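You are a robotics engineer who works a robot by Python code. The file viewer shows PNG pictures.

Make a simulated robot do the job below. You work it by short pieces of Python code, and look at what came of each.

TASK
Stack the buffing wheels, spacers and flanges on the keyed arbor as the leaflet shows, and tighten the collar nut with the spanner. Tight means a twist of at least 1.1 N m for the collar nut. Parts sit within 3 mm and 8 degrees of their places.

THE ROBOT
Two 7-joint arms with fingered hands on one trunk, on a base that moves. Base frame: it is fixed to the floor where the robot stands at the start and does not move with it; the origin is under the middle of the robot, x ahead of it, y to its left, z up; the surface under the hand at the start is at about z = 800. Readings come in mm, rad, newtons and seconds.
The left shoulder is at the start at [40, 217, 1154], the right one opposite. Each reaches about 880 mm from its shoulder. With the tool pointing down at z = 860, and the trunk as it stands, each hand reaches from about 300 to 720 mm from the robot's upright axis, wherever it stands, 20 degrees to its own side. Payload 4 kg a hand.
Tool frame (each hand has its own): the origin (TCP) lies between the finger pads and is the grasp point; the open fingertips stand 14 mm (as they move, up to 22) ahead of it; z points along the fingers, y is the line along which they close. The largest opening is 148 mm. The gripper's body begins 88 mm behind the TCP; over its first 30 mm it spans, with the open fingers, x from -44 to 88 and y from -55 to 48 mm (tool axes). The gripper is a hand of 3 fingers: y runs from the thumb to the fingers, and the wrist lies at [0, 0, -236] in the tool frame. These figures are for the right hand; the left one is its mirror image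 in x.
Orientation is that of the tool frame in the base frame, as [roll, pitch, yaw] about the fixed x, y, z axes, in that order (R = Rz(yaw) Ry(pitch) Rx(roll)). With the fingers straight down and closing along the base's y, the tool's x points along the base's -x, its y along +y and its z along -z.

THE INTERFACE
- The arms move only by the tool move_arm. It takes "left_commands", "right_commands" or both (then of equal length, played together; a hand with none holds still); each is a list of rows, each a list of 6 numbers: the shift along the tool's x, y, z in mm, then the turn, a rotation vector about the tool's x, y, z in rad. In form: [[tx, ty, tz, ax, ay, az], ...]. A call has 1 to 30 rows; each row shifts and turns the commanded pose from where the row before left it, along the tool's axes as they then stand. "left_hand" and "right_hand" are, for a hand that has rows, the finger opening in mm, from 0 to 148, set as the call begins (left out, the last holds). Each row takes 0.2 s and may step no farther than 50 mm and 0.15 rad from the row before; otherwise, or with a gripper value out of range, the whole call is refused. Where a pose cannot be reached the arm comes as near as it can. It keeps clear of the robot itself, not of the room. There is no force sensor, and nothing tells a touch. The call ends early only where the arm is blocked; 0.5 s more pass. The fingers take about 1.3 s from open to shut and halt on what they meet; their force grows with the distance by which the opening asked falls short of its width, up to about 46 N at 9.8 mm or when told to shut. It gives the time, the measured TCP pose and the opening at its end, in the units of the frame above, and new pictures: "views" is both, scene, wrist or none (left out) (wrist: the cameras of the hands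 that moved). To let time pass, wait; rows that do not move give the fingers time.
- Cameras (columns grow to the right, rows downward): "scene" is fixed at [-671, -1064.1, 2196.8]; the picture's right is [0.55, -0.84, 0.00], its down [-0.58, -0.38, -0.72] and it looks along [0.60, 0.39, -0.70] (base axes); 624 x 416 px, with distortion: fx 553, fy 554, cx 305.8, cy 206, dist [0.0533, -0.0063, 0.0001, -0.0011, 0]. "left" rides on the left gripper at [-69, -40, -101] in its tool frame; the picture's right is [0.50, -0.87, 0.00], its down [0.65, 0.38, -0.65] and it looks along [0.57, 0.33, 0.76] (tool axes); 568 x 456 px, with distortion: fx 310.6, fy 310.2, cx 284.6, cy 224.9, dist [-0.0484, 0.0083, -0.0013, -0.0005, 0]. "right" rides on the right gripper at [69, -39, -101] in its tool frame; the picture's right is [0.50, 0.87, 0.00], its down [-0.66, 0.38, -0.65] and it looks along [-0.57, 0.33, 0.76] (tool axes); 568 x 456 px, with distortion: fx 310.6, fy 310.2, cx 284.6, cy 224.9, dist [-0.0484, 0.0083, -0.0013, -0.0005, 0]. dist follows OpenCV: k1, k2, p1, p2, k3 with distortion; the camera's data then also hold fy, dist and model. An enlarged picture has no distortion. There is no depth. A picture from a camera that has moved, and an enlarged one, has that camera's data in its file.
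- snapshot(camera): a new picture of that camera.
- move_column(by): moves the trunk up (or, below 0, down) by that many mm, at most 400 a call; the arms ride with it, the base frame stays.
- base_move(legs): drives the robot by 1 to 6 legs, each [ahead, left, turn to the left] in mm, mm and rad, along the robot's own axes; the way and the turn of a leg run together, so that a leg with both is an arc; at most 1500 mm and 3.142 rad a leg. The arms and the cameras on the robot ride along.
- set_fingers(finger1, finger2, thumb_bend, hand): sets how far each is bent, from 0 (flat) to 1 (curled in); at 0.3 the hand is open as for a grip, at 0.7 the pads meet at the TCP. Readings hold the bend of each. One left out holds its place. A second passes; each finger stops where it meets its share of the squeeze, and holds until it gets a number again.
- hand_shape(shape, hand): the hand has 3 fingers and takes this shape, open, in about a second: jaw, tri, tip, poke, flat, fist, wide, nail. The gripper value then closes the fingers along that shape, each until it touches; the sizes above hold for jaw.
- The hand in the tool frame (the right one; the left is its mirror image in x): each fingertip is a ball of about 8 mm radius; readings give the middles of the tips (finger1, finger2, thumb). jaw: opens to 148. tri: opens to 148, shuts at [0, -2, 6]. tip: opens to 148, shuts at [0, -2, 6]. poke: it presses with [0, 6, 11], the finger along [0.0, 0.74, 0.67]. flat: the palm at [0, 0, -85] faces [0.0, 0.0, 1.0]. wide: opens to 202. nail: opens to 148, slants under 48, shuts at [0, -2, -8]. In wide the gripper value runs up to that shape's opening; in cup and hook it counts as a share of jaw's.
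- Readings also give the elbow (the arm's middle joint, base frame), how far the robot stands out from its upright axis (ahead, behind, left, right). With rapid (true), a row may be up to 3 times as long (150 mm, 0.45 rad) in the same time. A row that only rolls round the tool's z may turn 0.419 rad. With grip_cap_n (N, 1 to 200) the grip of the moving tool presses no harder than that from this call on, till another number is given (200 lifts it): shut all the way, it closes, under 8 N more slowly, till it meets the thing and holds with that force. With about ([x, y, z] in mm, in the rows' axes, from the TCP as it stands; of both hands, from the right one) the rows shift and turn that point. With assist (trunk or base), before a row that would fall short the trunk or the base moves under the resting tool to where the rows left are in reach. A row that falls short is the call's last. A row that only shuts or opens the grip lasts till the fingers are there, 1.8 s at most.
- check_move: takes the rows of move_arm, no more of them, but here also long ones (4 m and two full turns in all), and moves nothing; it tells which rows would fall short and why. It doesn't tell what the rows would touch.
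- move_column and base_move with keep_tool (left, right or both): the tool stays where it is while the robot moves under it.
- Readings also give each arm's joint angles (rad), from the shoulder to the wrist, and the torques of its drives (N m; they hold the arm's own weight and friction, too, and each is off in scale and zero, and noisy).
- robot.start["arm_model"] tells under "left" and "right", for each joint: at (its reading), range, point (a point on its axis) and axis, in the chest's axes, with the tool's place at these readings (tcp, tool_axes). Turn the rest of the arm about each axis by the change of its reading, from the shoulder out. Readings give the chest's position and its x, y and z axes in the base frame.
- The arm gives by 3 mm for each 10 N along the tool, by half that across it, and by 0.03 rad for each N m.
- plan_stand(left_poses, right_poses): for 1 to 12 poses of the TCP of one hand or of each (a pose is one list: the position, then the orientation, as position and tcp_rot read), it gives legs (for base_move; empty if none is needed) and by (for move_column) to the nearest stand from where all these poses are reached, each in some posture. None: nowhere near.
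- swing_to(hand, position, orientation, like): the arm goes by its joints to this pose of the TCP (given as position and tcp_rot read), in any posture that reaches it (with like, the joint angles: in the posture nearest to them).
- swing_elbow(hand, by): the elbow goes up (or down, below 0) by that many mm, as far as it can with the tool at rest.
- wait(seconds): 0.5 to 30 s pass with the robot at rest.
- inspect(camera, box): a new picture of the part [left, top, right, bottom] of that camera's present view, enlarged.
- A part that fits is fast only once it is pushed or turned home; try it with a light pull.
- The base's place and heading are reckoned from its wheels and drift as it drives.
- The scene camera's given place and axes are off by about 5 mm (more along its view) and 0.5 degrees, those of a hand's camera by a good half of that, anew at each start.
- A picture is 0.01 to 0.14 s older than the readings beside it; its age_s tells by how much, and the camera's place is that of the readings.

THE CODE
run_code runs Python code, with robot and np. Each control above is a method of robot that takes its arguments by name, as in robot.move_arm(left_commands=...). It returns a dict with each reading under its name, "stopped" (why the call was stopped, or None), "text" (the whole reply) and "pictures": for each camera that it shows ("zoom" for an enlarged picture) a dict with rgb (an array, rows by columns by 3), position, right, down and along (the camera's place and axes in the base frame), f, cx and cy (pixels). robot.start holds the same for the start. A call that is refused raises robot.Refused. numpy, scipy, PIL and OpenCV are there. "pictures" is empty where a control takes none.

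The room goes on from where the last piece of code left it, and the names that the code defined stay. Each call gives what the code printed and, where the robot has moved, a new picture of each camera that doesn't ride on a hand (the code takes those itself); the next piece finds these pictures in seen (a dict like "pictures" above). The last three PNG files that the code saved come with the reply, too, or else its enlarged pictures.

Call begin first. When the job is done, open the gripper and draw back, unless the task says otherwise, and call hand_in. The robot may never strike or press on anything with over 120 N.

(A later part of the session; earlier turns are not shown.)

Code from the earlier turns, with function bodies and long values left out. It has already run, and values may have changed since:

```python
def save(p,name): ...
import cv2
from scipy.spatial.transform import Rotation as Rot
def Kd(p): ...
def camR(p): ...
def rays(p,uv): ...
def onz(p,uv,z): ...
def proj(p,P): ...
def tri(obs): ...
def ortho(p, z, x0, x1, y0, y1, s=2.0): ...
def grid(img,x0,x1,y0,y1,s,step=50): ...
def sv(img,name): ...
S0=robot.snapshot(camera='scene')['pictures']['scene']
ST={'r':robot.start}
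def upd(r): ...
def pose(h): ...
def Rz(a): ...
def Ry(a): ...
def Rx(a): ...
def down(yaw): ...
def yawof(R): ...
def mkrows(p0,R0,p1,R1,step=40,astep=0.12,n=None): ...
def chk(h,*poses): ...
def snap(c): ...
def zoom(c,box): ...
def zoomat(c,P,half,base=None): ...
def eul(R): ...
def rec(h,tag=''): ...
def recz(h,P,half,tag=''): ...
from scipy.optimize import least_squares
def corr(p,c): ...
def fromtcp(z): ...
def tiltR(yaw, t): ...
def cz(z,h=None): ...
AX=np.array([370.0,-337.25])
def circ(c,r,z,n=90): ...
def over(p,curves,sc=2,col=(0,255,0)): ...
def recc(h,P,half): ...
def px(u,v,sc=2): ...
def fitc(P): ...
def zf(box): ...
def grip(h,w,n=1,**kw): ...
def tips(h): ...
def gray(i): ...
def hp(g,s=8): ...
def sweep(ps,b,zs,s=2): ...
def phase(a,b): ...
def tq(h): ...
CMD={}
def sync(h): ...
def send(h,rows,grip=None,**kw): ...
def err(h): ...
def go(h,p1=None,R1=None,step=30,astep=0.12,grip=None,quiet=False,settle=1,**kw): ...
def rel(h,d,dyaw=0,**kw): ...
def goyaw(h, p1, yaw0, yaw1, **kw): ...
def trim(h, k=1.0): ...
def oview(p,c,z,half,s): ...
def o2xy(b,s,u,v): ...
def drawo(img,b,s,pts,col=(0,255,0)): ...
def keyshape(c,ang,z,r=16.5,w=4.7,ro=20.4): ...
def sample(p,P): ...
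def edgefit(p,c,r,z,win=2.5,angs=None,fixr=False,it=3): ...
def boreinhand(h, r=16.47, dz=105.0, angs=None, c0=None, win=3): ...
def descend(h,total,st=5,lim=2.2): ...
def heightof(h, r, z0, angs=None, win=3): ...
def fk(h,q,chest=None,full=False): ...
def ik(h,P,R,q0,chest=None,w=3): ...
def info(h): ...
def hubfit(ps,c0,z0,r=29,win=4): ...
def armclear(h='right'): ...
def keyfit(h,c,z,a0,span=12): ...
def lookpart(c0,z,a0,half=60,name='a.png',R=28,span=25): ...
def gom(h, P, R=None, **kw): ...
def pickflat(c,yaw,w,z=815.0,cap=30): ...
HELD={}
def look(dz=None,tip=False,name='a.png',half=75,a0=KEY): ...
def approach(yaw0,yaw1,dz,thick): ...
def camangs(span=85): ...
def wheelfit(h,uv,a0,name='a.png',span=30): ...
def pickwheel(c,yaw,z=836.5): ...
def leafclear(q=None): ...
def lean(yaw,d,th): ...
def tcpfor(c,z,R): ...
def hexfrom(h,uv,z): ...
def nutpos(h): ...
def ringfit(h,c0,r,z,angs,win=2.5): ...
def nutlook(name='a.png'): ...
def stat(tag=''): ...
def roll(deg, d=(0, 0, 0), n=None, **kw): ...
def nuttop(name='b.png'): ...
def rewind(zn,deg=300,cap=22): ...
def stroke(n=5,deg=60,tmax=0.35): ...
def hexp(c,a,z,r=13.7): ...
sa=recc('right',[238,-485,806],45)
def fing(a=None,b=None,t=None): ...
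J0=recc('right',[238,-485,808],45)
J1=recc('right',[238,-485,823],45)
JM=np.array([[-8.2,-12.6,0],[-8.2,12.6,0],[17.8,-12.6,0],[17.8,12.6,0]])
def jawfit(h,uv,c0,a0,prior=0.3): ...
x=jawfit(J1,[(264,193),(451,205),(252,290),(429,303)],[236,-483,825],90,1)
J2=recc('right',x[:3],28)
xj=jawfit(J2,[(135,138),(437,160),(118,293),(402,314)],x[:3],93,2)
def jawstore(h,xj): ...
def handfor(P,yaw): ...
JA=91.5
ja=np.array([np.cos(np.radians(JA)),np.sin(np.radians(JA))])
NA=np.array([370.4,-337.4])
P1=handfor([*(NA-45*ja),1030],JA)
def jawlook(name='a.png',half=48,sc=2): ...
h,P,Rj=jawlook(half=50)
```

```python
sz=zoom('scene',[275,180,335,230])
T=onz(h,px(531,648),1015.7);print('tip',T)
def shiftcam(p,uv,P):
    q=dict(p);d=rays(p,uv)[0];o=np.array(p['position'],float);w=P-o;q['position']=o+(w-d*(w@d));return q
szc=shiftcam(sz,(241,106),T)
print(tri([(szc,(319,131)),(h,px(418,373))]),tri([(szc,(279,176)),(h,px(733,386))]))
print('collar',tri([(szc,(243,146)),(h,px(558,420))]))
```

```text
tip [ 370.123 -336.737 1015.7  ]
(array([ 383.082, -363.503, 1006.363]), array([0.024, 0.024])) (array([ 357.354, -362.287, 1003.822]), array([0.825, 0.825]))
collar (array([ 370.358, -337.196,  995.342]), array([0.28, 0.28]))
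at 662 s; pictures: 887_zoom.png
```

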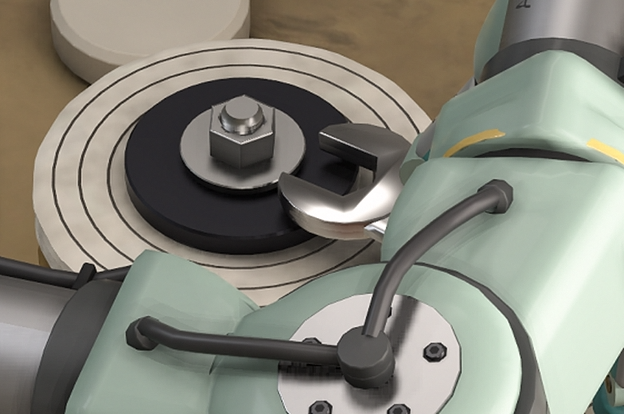

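```python
def jawmove(d=(0,0,0),dyaw=0,droll=0,dpitch=0,**kw):
    p,R=CMD['right'];J=p+R@HELD['tp'];Rj=R@HELD['tR']
    Rn=Rz(dyaw)@Rj@Ry(dpitch)@Rx(droll)@HELD['tR'].T
    go('right',J+np.array(d,float)-Rn@HELD['tp'],Rn,**kw)
jawmove([-0.4,0,3.7],droll=2,step=3)
jawmove([*(ja*14),0],step=4)
h,P,Rj=jawlook(half=42)
save(zoom('scene',[275,180,335,230]),'b.png');stat()
```

```text
r t 663.1 p [ 351.8 -501.7 1023.7] yaw 75.2 err [-0.4  1.2 -1.4] [-0.   0.1  0.3] w 32.5 q [ 2.42  1.42 -2.21  1.83 -2.22  2.3  -0.19] elb [ 105. -576. 1213.] ch 1163.3
r t 664.3 p [ 351.9 -487.4 1023.8] yaw 75.1 err [ 0.   1.5 -1.3] [-0.2  0.   0.2] w 32.5 q [ 2.4   1.4  -2.19  1.87 -2.2   2.28 -0.12] elb [ 109. -571. 1213.] ch 1163.3
jaw [ 369.9 -363.9 1010.2] [91.8  0.1  2.2]
 yaw 74.9 cmd [ 351.9 -488.9 1025.1] z 1023.8 e [ 0.   1.5 -1.3] [-0.2  0.   0.2] [  9.2  -12.09   7.06  -0.93   0.17  -0.01   0.07] q7 -0.124 w 32.5
at 664 s; pictures: scene, a.png, b.png
```

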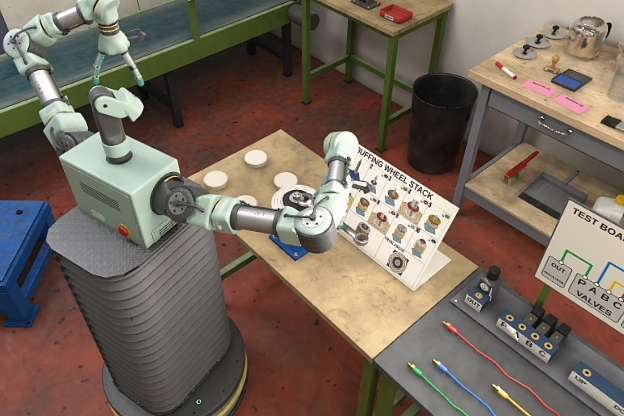

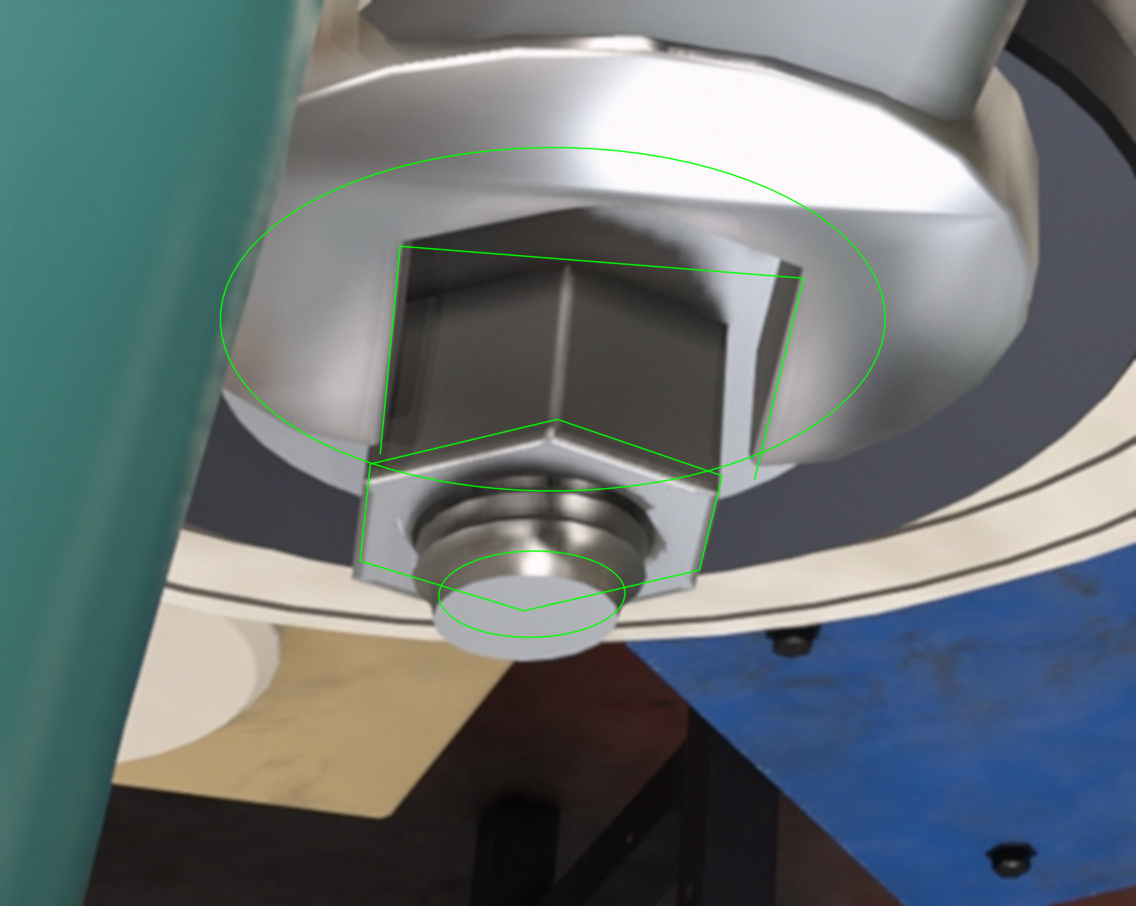

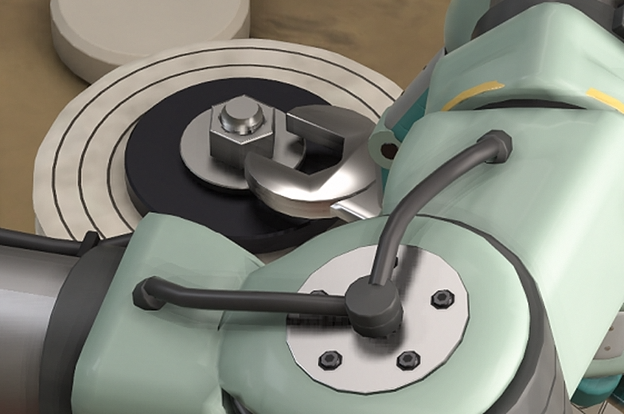

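```python
def jac(q):
    P,R,pts=fk('right',q,full=True);Jm=np.zeros((6,7))
    for i in range(7):
        q2=np.array(q,float);q2[i]+=1e-4;P2,R2=fk('right',q2)
        Jm[:3,i]=(P2-P)/1e-4/1000;W=(R2@np.linalg.inv(R));Jm[3:,i]=np.array([W[2,1]-W[1,2],W[0,2]-W[2,0],W[1,0]-W[0,1]])/2e-4
    return Jm
SIG=np.array([.4,.45,.3,.35,.05,.06,.04])
def wrench(t0):
    # force and moment that the tool puts on the world, at the TCP
    Jm=jac(ST['r']['right_joint angles']);dt=tq('right')-t0
    A=np.r_[Jm.T/SIG[:,None],np.diag([0,0,0,1/.3,1/.3,0])];w=np.linalg.lstsq(A,np.r_[dt/SIG,np.zeros(6)],rcond=None)[0]
    r=(pose('right')[0][:2]-NA)/1000
    return w,r[0]*w[1]-r[1]*w[0]+w[5]
jawmove([1.3,0,-0.7],step=3)
t0=tq('right')
for i in range(6):
    jawmove([*(ja*3),0],step=3,quiet=True);w,T=wrench(t0)
    print(i,err('right')[0].round(1),'F',w[:3].round(1),'M',w[3:].round(2),'T %.2f'%T,np.array(ST['r']['right_fingertips']).tolist())
    if np.linalg.norm(w[:2])>6: break
h,P,Rj=jawlook(half=42)
save(zoom('scene',[275,180,335,230]),'b.png')
```

```text
r t 664.9 p [ 353.9 -487.8 1022.8] yaw 75.1 err [ 0.7  1.1 -1.6] [-0.1  0.2  0.2] w 32.5 q [ 2.39  1.4  -2.19  1.87 -2.19  2.27 -0.12] elb [ 111. -571. 1215.] ch 1163.3
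0 [ 0.6  1.8 -0.2] F [-0.1  0.6 -0.3] M [-0.07 -0.07  0.02] T -0.00 [[39.4, 24.4, 8.2], [-39.0, 24.4, 7.1], [-0.6, -3.1, 3.4]]
1 [-0.1  1.1 -1.7] F [-0.5  0.3 -0.2] M [-0.09 -0.11 -0.01] T -0.08 [[39.4, 24.4, 8.2], [-39.0, 24.4, 7.1], [-0.6, -3.1, 3.4]]
2 [ 0.1  1.3 -0.3] F [-1.7 -0.1  1.1] M [-0.13 -0.15  0.01] T -0.23 [[39.4, 24.4, 8.2], [-39.0, 24.4, 7.1], [-0.6, -3.1, 3.4]]
3 [ 0.1  0.4 -0.5] F [-0.7 -0.2  0.2] M [ 0.03 -0.09 -0.03] T -0.12 [[39.4, 24.4, 8.2], [-39.0, 24.4, 7.1], [-0.6, -3.1, 3.4]]
4 [ 1.   0.4 -2.1] F [-0.2  1.  -0.4] M [-0.07 -0.13 -0.02] T -0.06 [[39.4, 24.4, 8.2], [-39.0, 24.4, 7.1], [-0.6, -3.1, 3.4]]
5 [ 1.2  1.5 -0.5] F [-1.  -0.2 -0.6] M [ 0.13 -0.3  -0.04] T -0.16 [[39.4, 24.4, 8.2], [-39.0, 24.4, 7.1], [-0.6, -3.1, 3.4]]
jaw [ 370.5 -346.1 1009.6] [91.8  0.2  2.2]
at 669 s; pictures: scene, a.png, b.png
```

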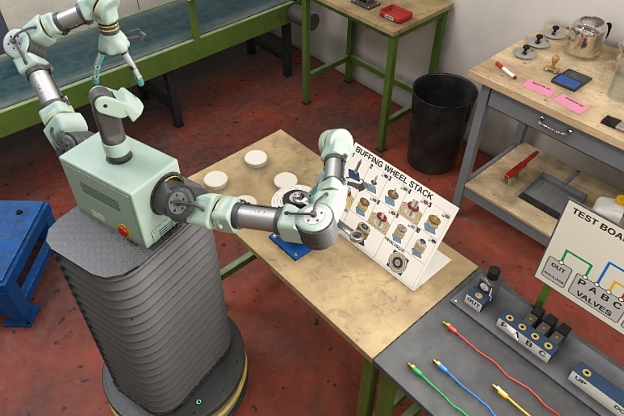

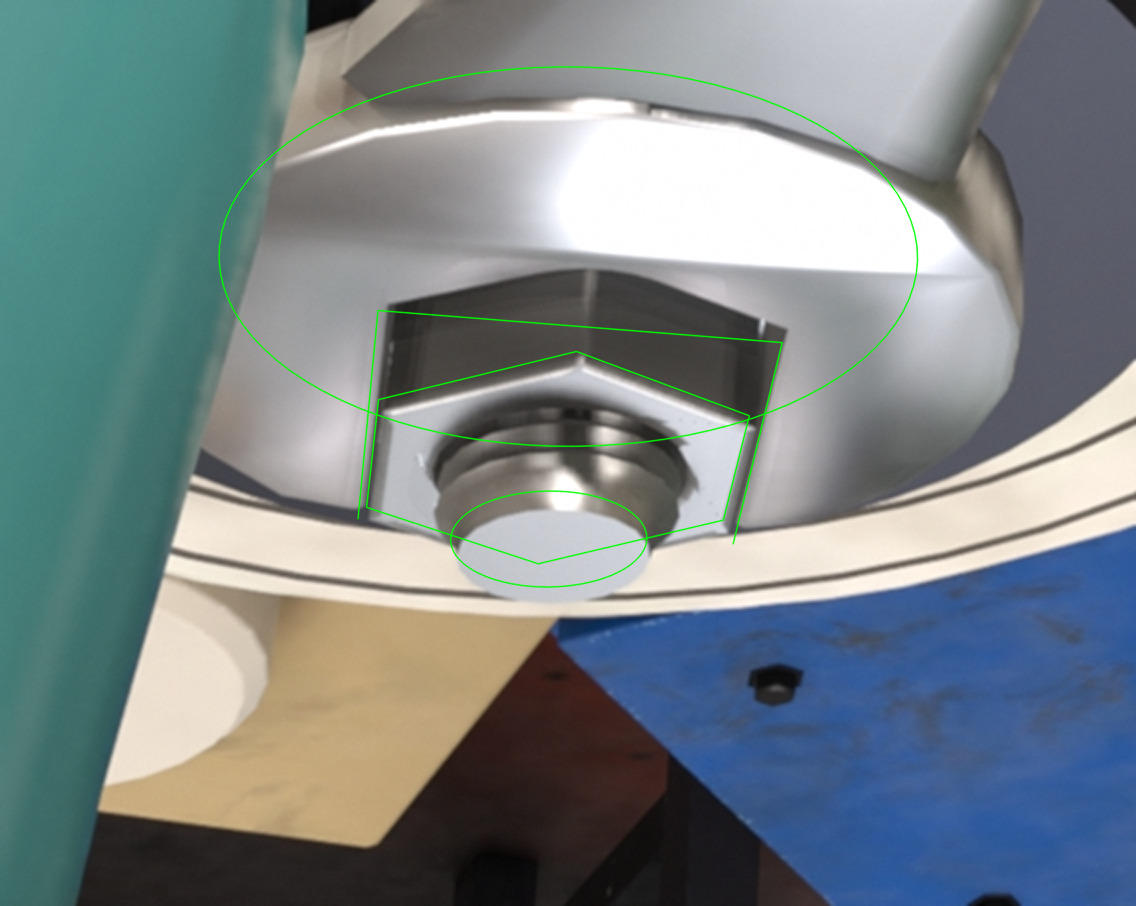

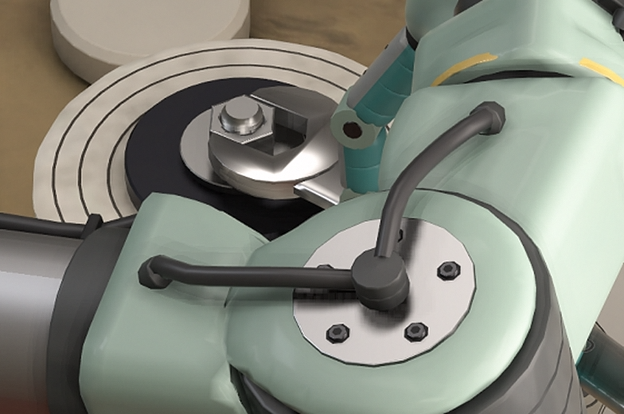

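```python
jawmove([0,0,-2],step=2,quiet=True)
for i in range(6):
    jawmove([*(ja*2),0],step=3,quiet=True);w,T=wrench(t0)
    print(i,err('right')[0].round(1),'F',w[:3].round(1),'M',w[3:].round(2),'T %.2f'%T,np.array(ST['r']['right_fingertips']).tolist())
    if w[:2]@ja>2.5: break
h,P,Rj=jawlook(half=42)
save(zoom('scene',[275,180,335,230]),'b.png')
```

```text
0 [ 0.8  0.5 -0.9] F [-0.9  0.6 -0.7] M [-0.05 -0.26 -0.02] T -0.14 [[39.4, 24.4, 8.2], [-39.0, 24.4, 7.1], [-0.6, -3.1, 3.4]]
1 [ 1.   0.4 -1.2] F [-0.8  1.4 -0.4] M [-0.03 -0.25 -0.03] T -0.15 [[39.4, 24.4, 8.2], [-39.0, 24.4, 7.1], [-0.6, -3.1, 3.4]]
2 [ 0.4 -0.3 -0.8] F [-1.9 -0.1 -1. ] M [ 0.16 -0.42  0.02] T -0.22 [[39.4, 24.4, 8.2], [-39.0, 24.4, 7.1], [-0.6, -3.1, 3.4]]
3 [-0.5  0.1 -1.1] F [-1.4 -0.2 -0.7] M [ 0.05 -0.25  0.02] T -0.15 [[39.4, 24.4, 8.2], [-39.0, 24.4, 7.1], [-0.6, -3.1, 3.4]]
4 [-0.1  0.7 -1.9] F [-0.9 -1.1 -0.4] M [ 0.24 -0.16  0.  ] T -0.09 [[39.4, 24.4, 8.2], [-39.0, 24.4, 7.1], [-0.6, -3.1, 3.4]]
5 [ 1.3  0.3 -1.3] F [-1.3  0.2 -0.7] M [ 0.06 -0.32  0.01] T -0.15 [[39.4, 24.4, 8.2], [-39.0, 24.4, 7.1], [-0.6, -3.1, 3.4]]
jaw [ 370.8 -336.1 1007.5] [91.8  0.2  2.2]
at 674 s; pictures: scene, a.png, b.png
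```

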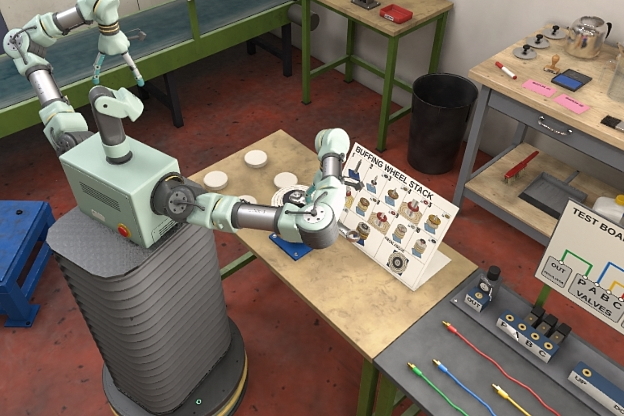

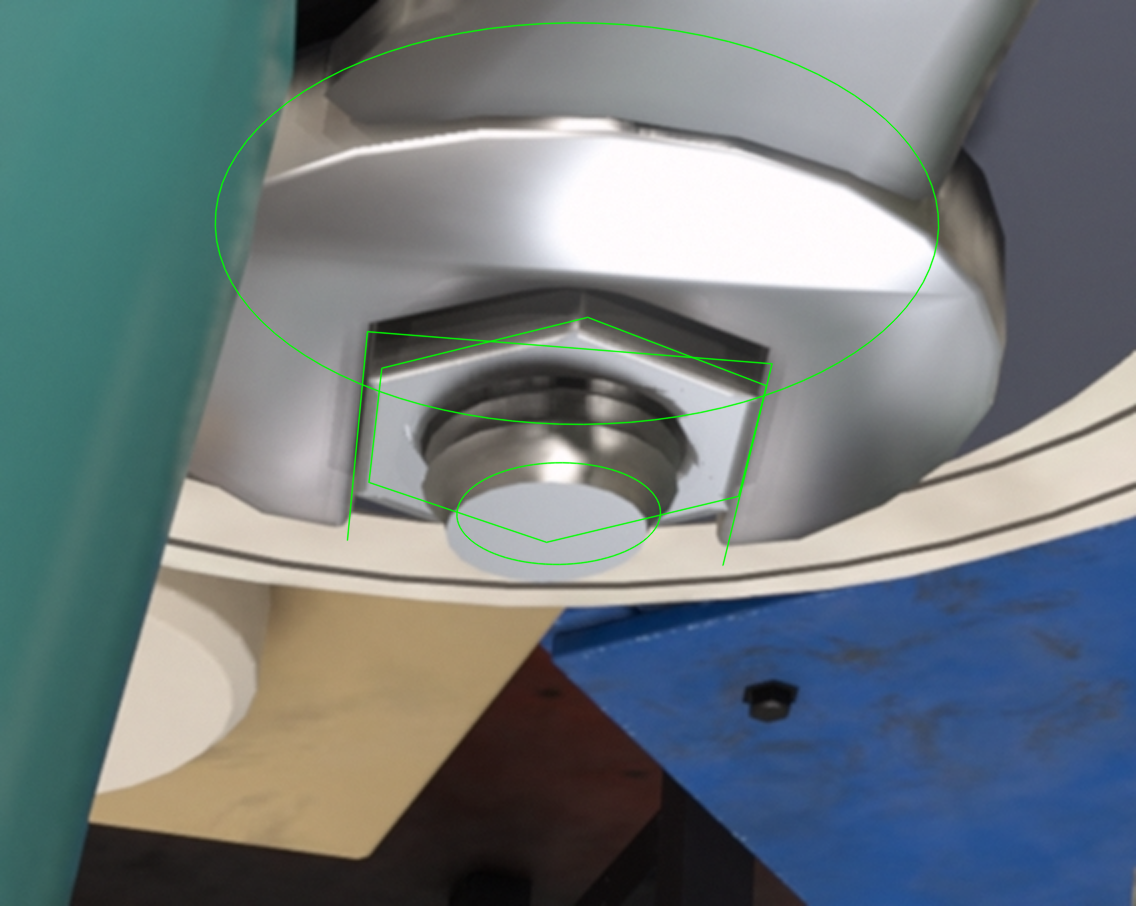

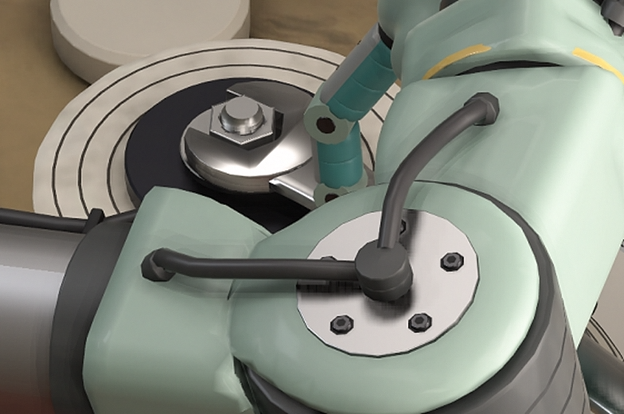

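```python
PIV=NA-np.array([0.5,0.5])
def turn(deg,**kw):
    p,R=CMD['right'];c=np.array([*PIV,p[2]]);n=int(np.ceil(abs(deg)/2));rows=[];p0,R0=p,R
    for i in range(1,n+1):
        Q=Rz(deg*i/n);p1=c+Q@(p-c);R1=Q@R;rows+=mkrows(p0,R0,p1,R1,n=1);p0,R0=p1,R1
    return send('right',rows+[[0.]*6],**kw)
ANG=0
def rep():
    w,T=wrench(t0);e,a=err('right')
    print('ang',ANG,'e',e.round(1),a.round(1),'F',w[:3].round(1),'M',w[3:].round(2),'T %.2f'%T,'dtq',(tq('right')-t0).round(2),np.array(ST['r']['right_fingertips']).tolist())
    return T
for i in range(8):
    ok=turn(-2);ANG-=2;T=rep()
    if not ok or T<-1.0: break
h,P,Rj=jawlook(half=42)
save(snap('right'),'b.png')
```

```text
ang -2 e [ 0.8 -0.2 -1.1] [-0.1  0.1  0.4] F [-2.6 -1.1 -0.9] M [ 0.25 -0.35 -0.08] T -0.37 dtq [ 0.07  1.64 -0.38  0.18  0.11  0.22  0.06] [[39.4, 24.4, 8.2], [-39.0, 24.4, 7.1], [-0.6, -3.1, 3.4]]
ang -4 e [-0.1  0.3  0.2] [-0.2 -0.2  0.2] F [-4.7 -1.3 -0.6] M [ 0.2  -0.14 -0.15] T -0.67 dtq [-0.02  1.56 -1.23  0.19  0.4   0.83  0.13] [[39.4, 23.0, 8.2], [-39.8, 24.7, 7.2], [0.8, -3.0, 4.9]]
ang -6 e [ 1.3 -0.4 -1. ] [-0.  -0.2  0.7] F [-6.5  0.3  0.8] M [ 0.13 -0.45 -0.17] T -0.95 dtq [ 0.36  1.85 -0.49  0.99  0.72  1.03  0.16] [[40.0, 21.7, 7.6], [-39.8, 24.7, 7.2], [-0.2, -3.1, 4.8]]
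ang -8 e [ 1.6 -0.4 -0.9] [-0.4  0.1  0.5] F [-6.9  0.2 -1.8] M [ 0.1  -0.35 -0.18] T -1.00 dtq [-1.15  2.25 -1.06  1.08  0.75  1.15  0.17] [[40.1, 20.7, 8.2], [-39.8, 24.7, 7.2], [-0.2, -3.1, 4.8]]
jaw [ 371.8 -335.6 1006.9] [84.   0.4  2.2]
at 677 s; pictures: scene, a.png, b.png
```

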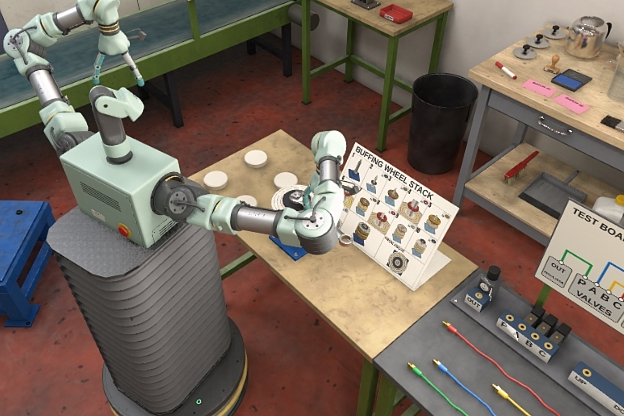

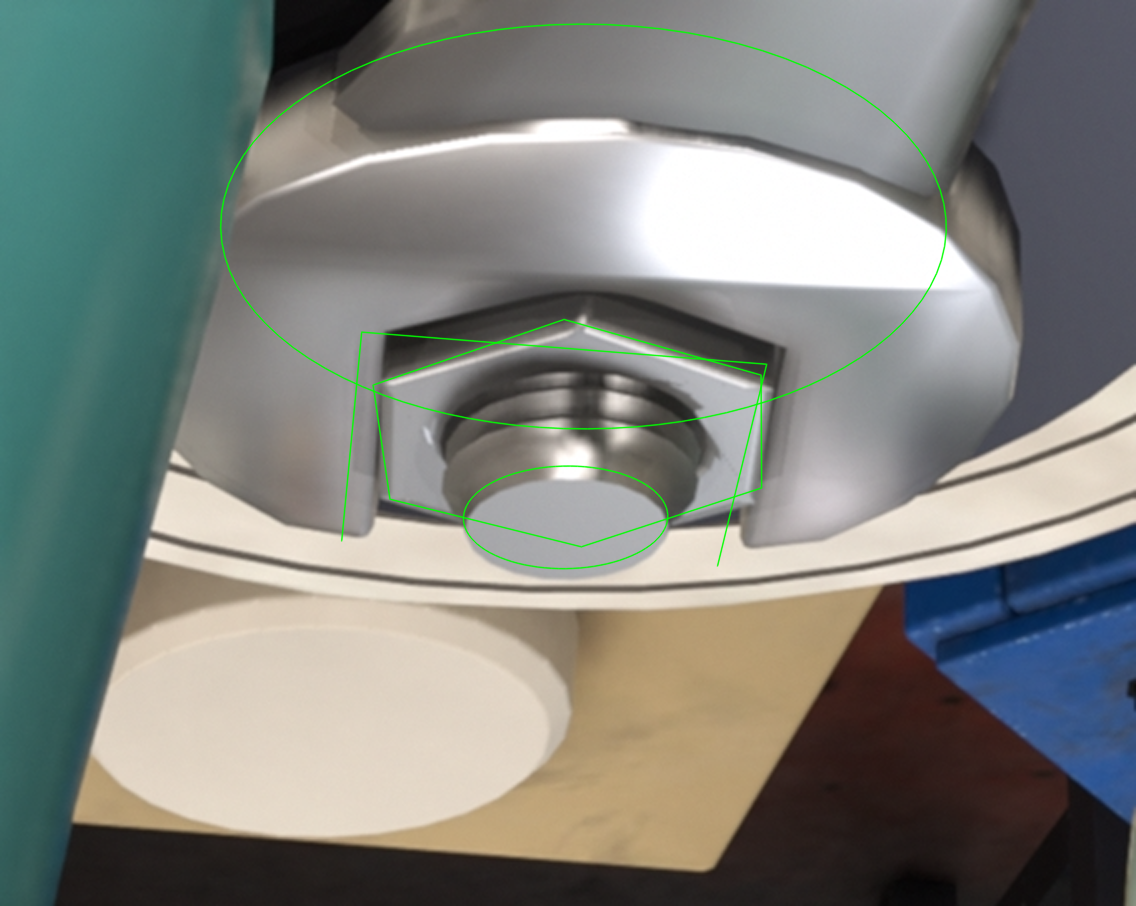

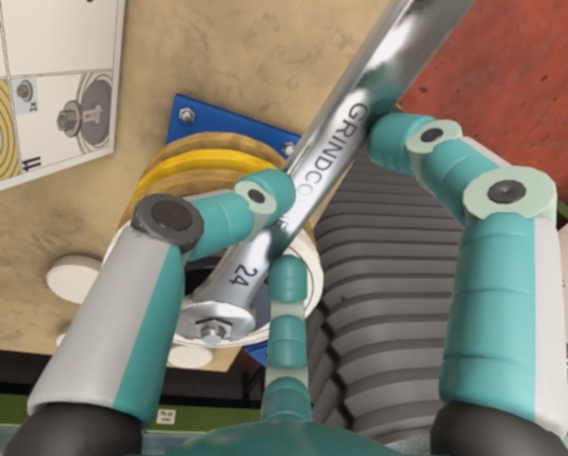

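```python
for i in range(8):
    ok=turn(-2);ANG-=2;T=rep()
    if not ok or T<-1.75: break
h,P,Rj=jawlook(half=42)
save(snap('right'),'b.png')
save(zoom('scene',[275,180,335,230]),'c.png')
```

```text
ang -10 e [ 2.7 -0.  -1.3] [-0.4 -0.2  0.6] F [-6.4  0.5 -2.1] M [ 0.16 -0.25 -0.22] T -0.98 dtq [-1.22  2.15 -1.18  0.86  0.83  1.17  0.21] [[40.1, 20.7, 8.2], [-39.8, 24.7, 7.2], [-0.2, -3.1, 4.8]]
ang -12 e [ 3.5 -1.2 -0.6] [-0.4 -0.   0.7] F [-8.4  0.1 -1.2] M [ 0.14 -0.29 -0.26] T -1.25 dtq [-1.32  2.43 -1.14  1.05  0.97  1.55  0.25] [[39.6, 20.4, 7.8], [-39.8, 24.7, 7.2], [0.0, -4.5, 4.4]]
ang -14 e [ 4.  -0.9 -1.3] [-0.4 -0.4  0.8] F [-9.8  0.3 -1. ] M [ 0.15 -0.29 -0.23] T -1.37 dtq [-1.38  2.58 -1.34  1.27  1.21  1.83  0.22] [[39.6, 20.4, 7.8], [-39.8, 24.7, 7.2], [0.8, -4.6, 5.5]]
ang -16 e [ 3.2  0.  -0.9] [-0.4 -0.3  0.7] F [-11.    0.5  -2.2] M [ 0.17 -0.23 -0.25] T -1.51 dtq [-1.81  2.87 -2.    1.45  1.46  2.12  0.23] [[40.7, 18.7, 7.7], [-39.1, 22.7, 6.8], [-0.1, -5.0, 6.3]]
ang -18 e [ 0.5  0.9 -1.1] [-0.2  0.1  0.2] F [-0.8 -0.7 -6.4] M [ 0.25 -0.13 -0.05] T -0.09 dtq [-2.04  1.86 -1.33  0.09  0.   -0.05  0.02] [[40.3, 25.5, 5.1], [-39.7, 22.4, 4.5], [0.3, 15.8, -8.2]]
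ang -20 e [ 0.8  0.2 -0.1] [-0.1  0.2  0.1] F [-1.7 -0.5 -5.9] M [ 0.09 -0.2  -0.01] T -0.17 dtq [-2.06  1.74 -1.2   0.51  0.    0.05  0.  ] [[39.1, 23.3, 6.2], [-38.6, 22.7, 6.2], [0.3, 15.8, -8.2]]
ang -22 e [ 1.5  0.3 -0.4] [-0.1  0.2  0.4] F [-1.1 -1.8 -7. ] M [ 0.32 -0.06  0.03] T 0.02 dtq [-2.32  2.03 -1.61 -0.05 -0.07 -0.03 -0.06] [[39.1, 23.3, 6.2], [-38.6, 22.7, 6.2], [0.3, 15.8, -8.2]]
ang -24 e [ 0.7  0.9 -0.7] [-0.1  0.2  0.3] F [-1.9 -0.8 -6.7] M [ 0.16 -0.24 -0.02] T -0.17 dtq [-2.5   2.07 -1.18  0.49  0.    0.05  0.  ] [[39.1, 23.3, 6.2], [-38.6, 22.7, 6.2], [0.3, 15.8, -8.2]]
jaw [ 370.3 -334.4 1006.3] [67.9  0.2  2.5]
at 683 s; pictures: scene, a.png, b.png, c.png
```

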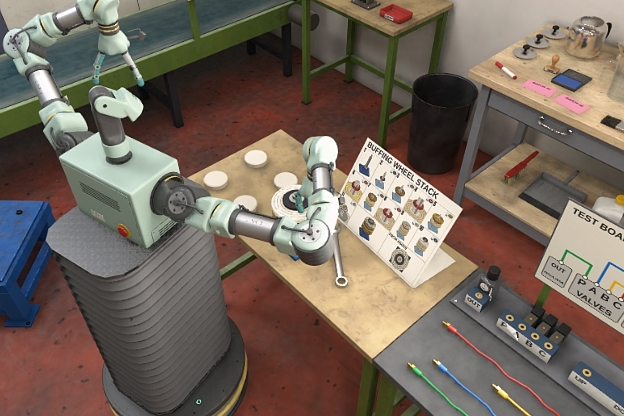

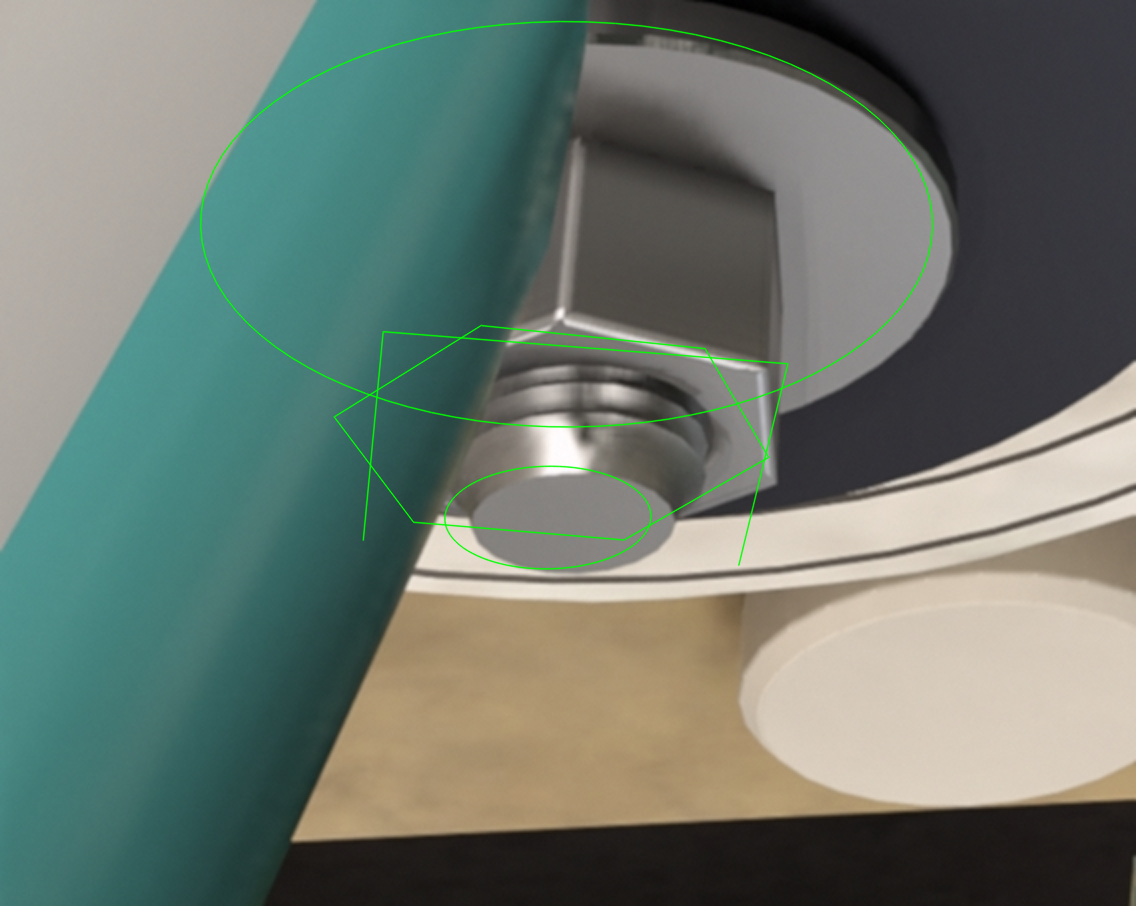

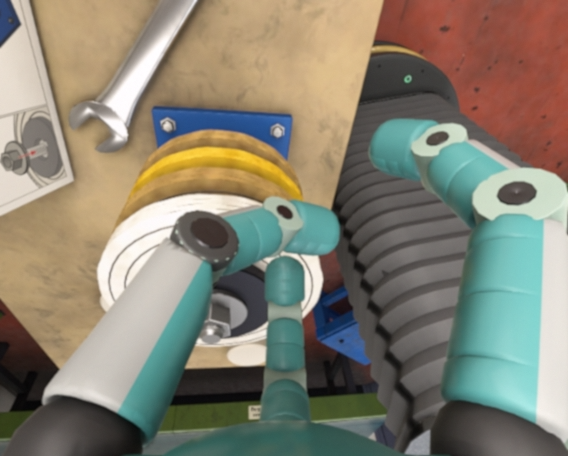

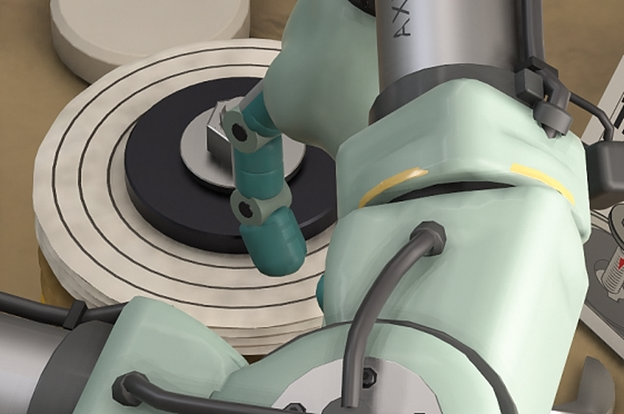

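```python
sync('right')
rel('right',[0,-15,50],step=15)
grip('right',100,1)
go('right',[360,-440,1085],down(20))
hn2=recc('right',[*AX,1005],45);save(hn2,'a.png')
go('right',[330,-520,1075],down(-30))
q1=cz(rec('right'))
b=(150,700,-850,-250)
sv(grid(ortho(q1,805,*b,1.6),*b,1.6,50),'b.png')
S1_=snap('scene')
sv(np.hstack([cv2.resize(s['rgb'][125:355,265:485],None,fx=2.6,fy=2.6,interpolation=cv2.INTER_CUBIC) for s in (S0,S1_)]),'c.png')
```

```text
r t 684.3 p [ 304.9 -455.  1071.5] yaw 51.2 err [-0.5  0.4 -0.2] [0. 0. 0.] w 27.1 q [ 2.52  1.45 -2.07  2.   -2.29  2.63  0.19] elb [  92. -576. 1203.] ch 1154.2
r t 687.2 p [ 360.9 -439.  1084.3] yaw 20.2 err [ 0.9  1.  -0.7] [-0.1 -0.1  0.2] w 99.4 q [ 2.33  1.34 -1.89  1.94 -2.2   2.43  0.9 ] elb [ 126. -567. 1222.] ch 1154.2
r t 689.2 p [ 330.3 -520.5 1075.6] yaw -30.2 err [ 0.3 -0.5  0.6] [ 0.1 -0.2 -0.2] w 99.4 q [ 2.38  1.51 -1.89  1.83 -2.54  2.71  1.3 ] elb [  82. -579. 1183.] ch 1154.2
at 689 s; pictures: scene, a.png, b.png, c.png
```

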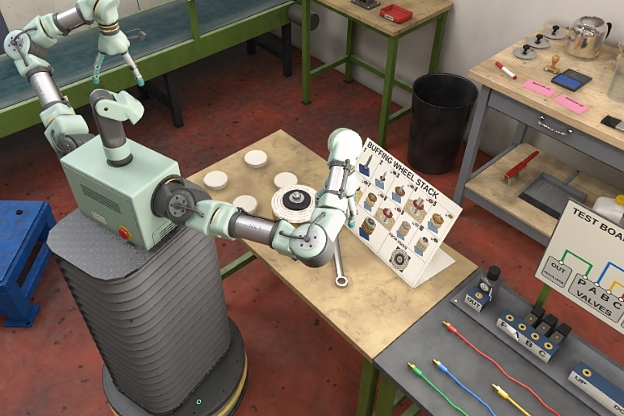

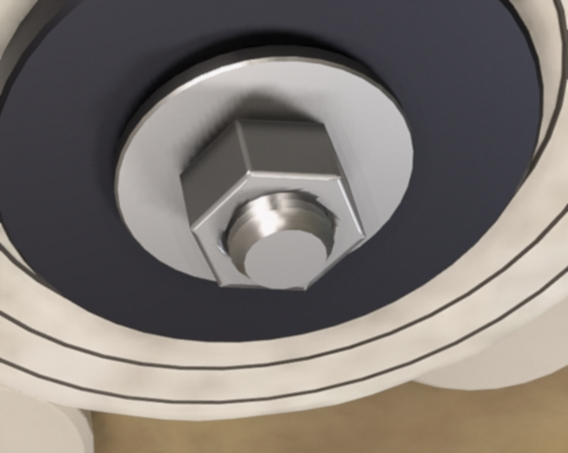

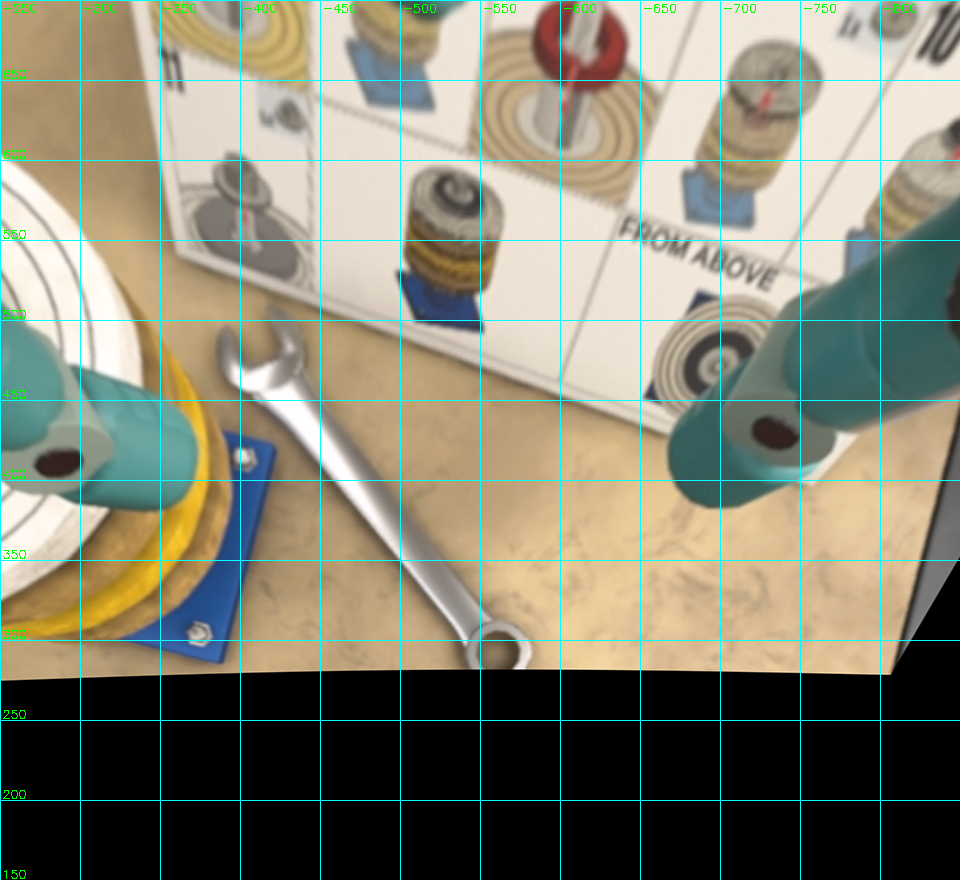

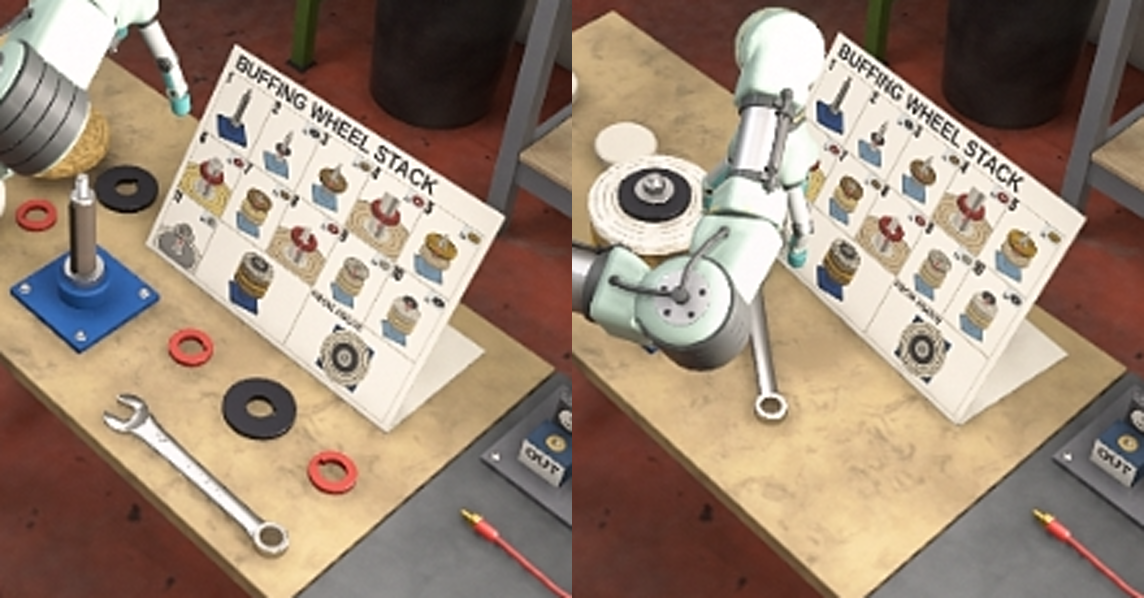

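```python
print(hexfrom(hn2,[(249,172),(342,177),(364,237),(305,289),(221,285),(191,226)],1009.5))
go('right',[345,-540,1000],down(20))
go('right',[345,-530,960],down(20))
q2=cz(rec('right'))
b=(250,520,-620,-350)
sv(grid(ortho(q2,809,*b,3.5),*b,3.5,20),'a.png');save(q2,'b.png')
```

```text
(array([ 370.715, -337.973]), np.float64(13.785841399683951), np.float64(16.996207429111987))
r t 691.3 p [ 344.7 -539.8  999.6] yaw 19.9 err [-0.3  0.2 -0.4] [-0.4 -0.1 -0.1] w 99.4 q [ 2.19  1.56 -1.93  1.82 -2.34  2.29  0.66] elb [  73. -579. 1164.] ch 1154.2
r t 692.3 p [ 344.2 -529.5  958.7] yaw 19.7 err [-0.8  0.5 -1.3] [-0.4 -0.1 -0.3] w 99.8 q [ 2.1   1.57 -1.97  1.88 -2.26  2.1   0.82] elb [  67. -582. 1158.] ch 1154.2
at 692 s; pictures: scene, a.png, b.png
```

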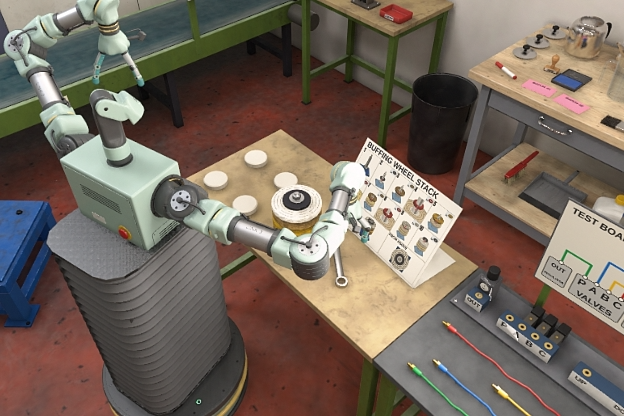

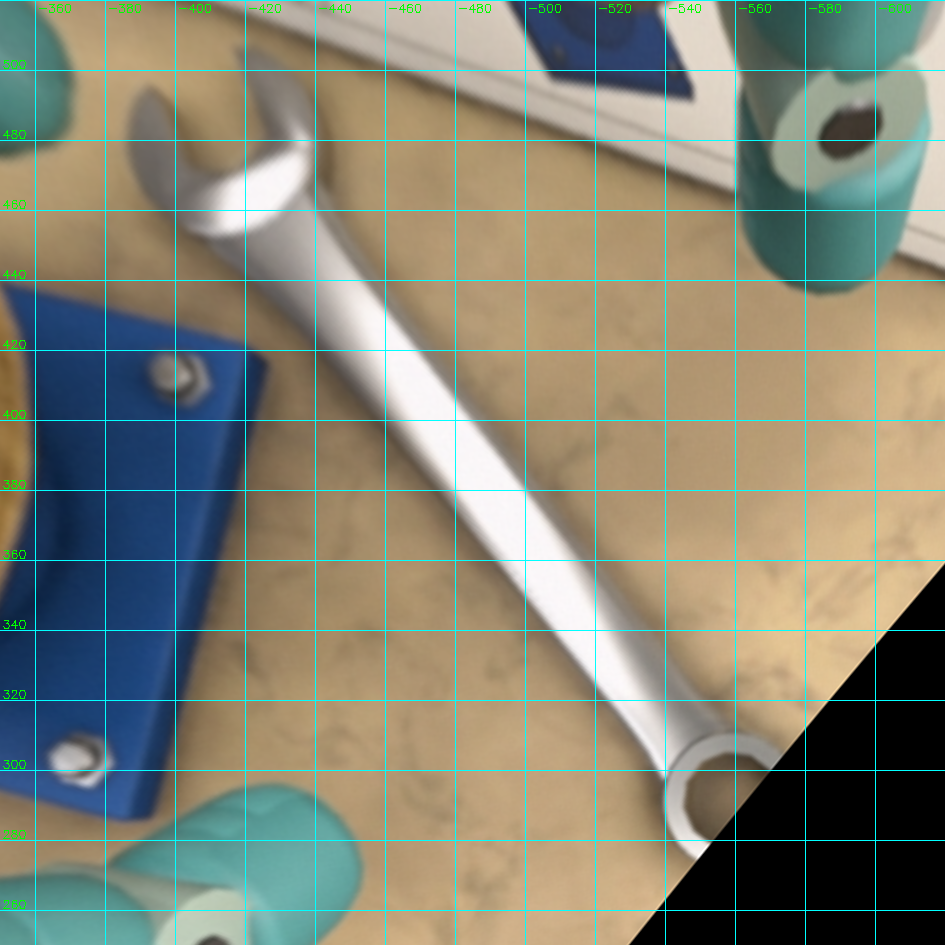

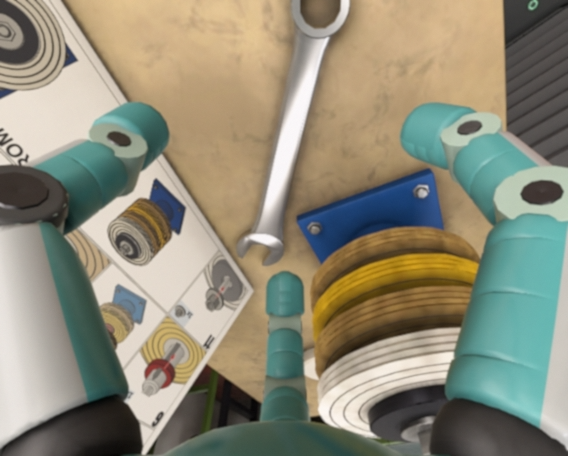

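```python
def uv_(a): 
    u=np.array([np.cos(np.radians(a)),np.sin(np.radians(a))]);return u,np.array([-u[1],u[0]])
HD=38.0;u,v=uv_(HD)
SPM=np.array([370,-495.5]);G=SPM+7.5*v*0+6*v
print(np.linalg.norm(G-AX))
grip('right',60,1)
fing(0.56,0.56,0.5)
go('right',[*(G-12*u-8*v),930],down(HD),step=15)
go('right',[*(G-12*u-8*v),850],down(HD),step=10);print(armclear())
p=cz(rec('right'));save(p,'a.png')
b=(300,440,-560,-420)
sv(grid(ortho(p,809,*b,5),*b,5,20),'b.png')
save(zoom('scene',[275,185,375,285]),'c.png')
```

```text
153.56637027324973
[[29.6, 16.5, 6.2], [-29.6, 17.1, 6.3], [0.4, -45.0, 6.3]] [0.56, 0.56, 0.5]
r t 696.0 p [ 361.6 -503.4  929.3] yaw 38.1 err [-0.2  1.1 -0.7] [-0.3 -0.1  0.1] w 53.2 q [ 2.01  1.51 -2.    1.91 -2.16  1.91  0.68] elb [  90. -579. 1165.] ch 1154.2
r t 698.1 p [ 361.4 -505.9  849.1] yaw 38.1 err [-0.4 -1.4 -0.9] [-0.2 -0.1  0.1] w 53.2 q [ 1.81  1.49 -2.06  1.88 -2.1   1.58  0.83] elb [  97. -579. 1154.] ch 1154.2
180
at 698 s; pictures: scene, a.png, b.png, c.png
```

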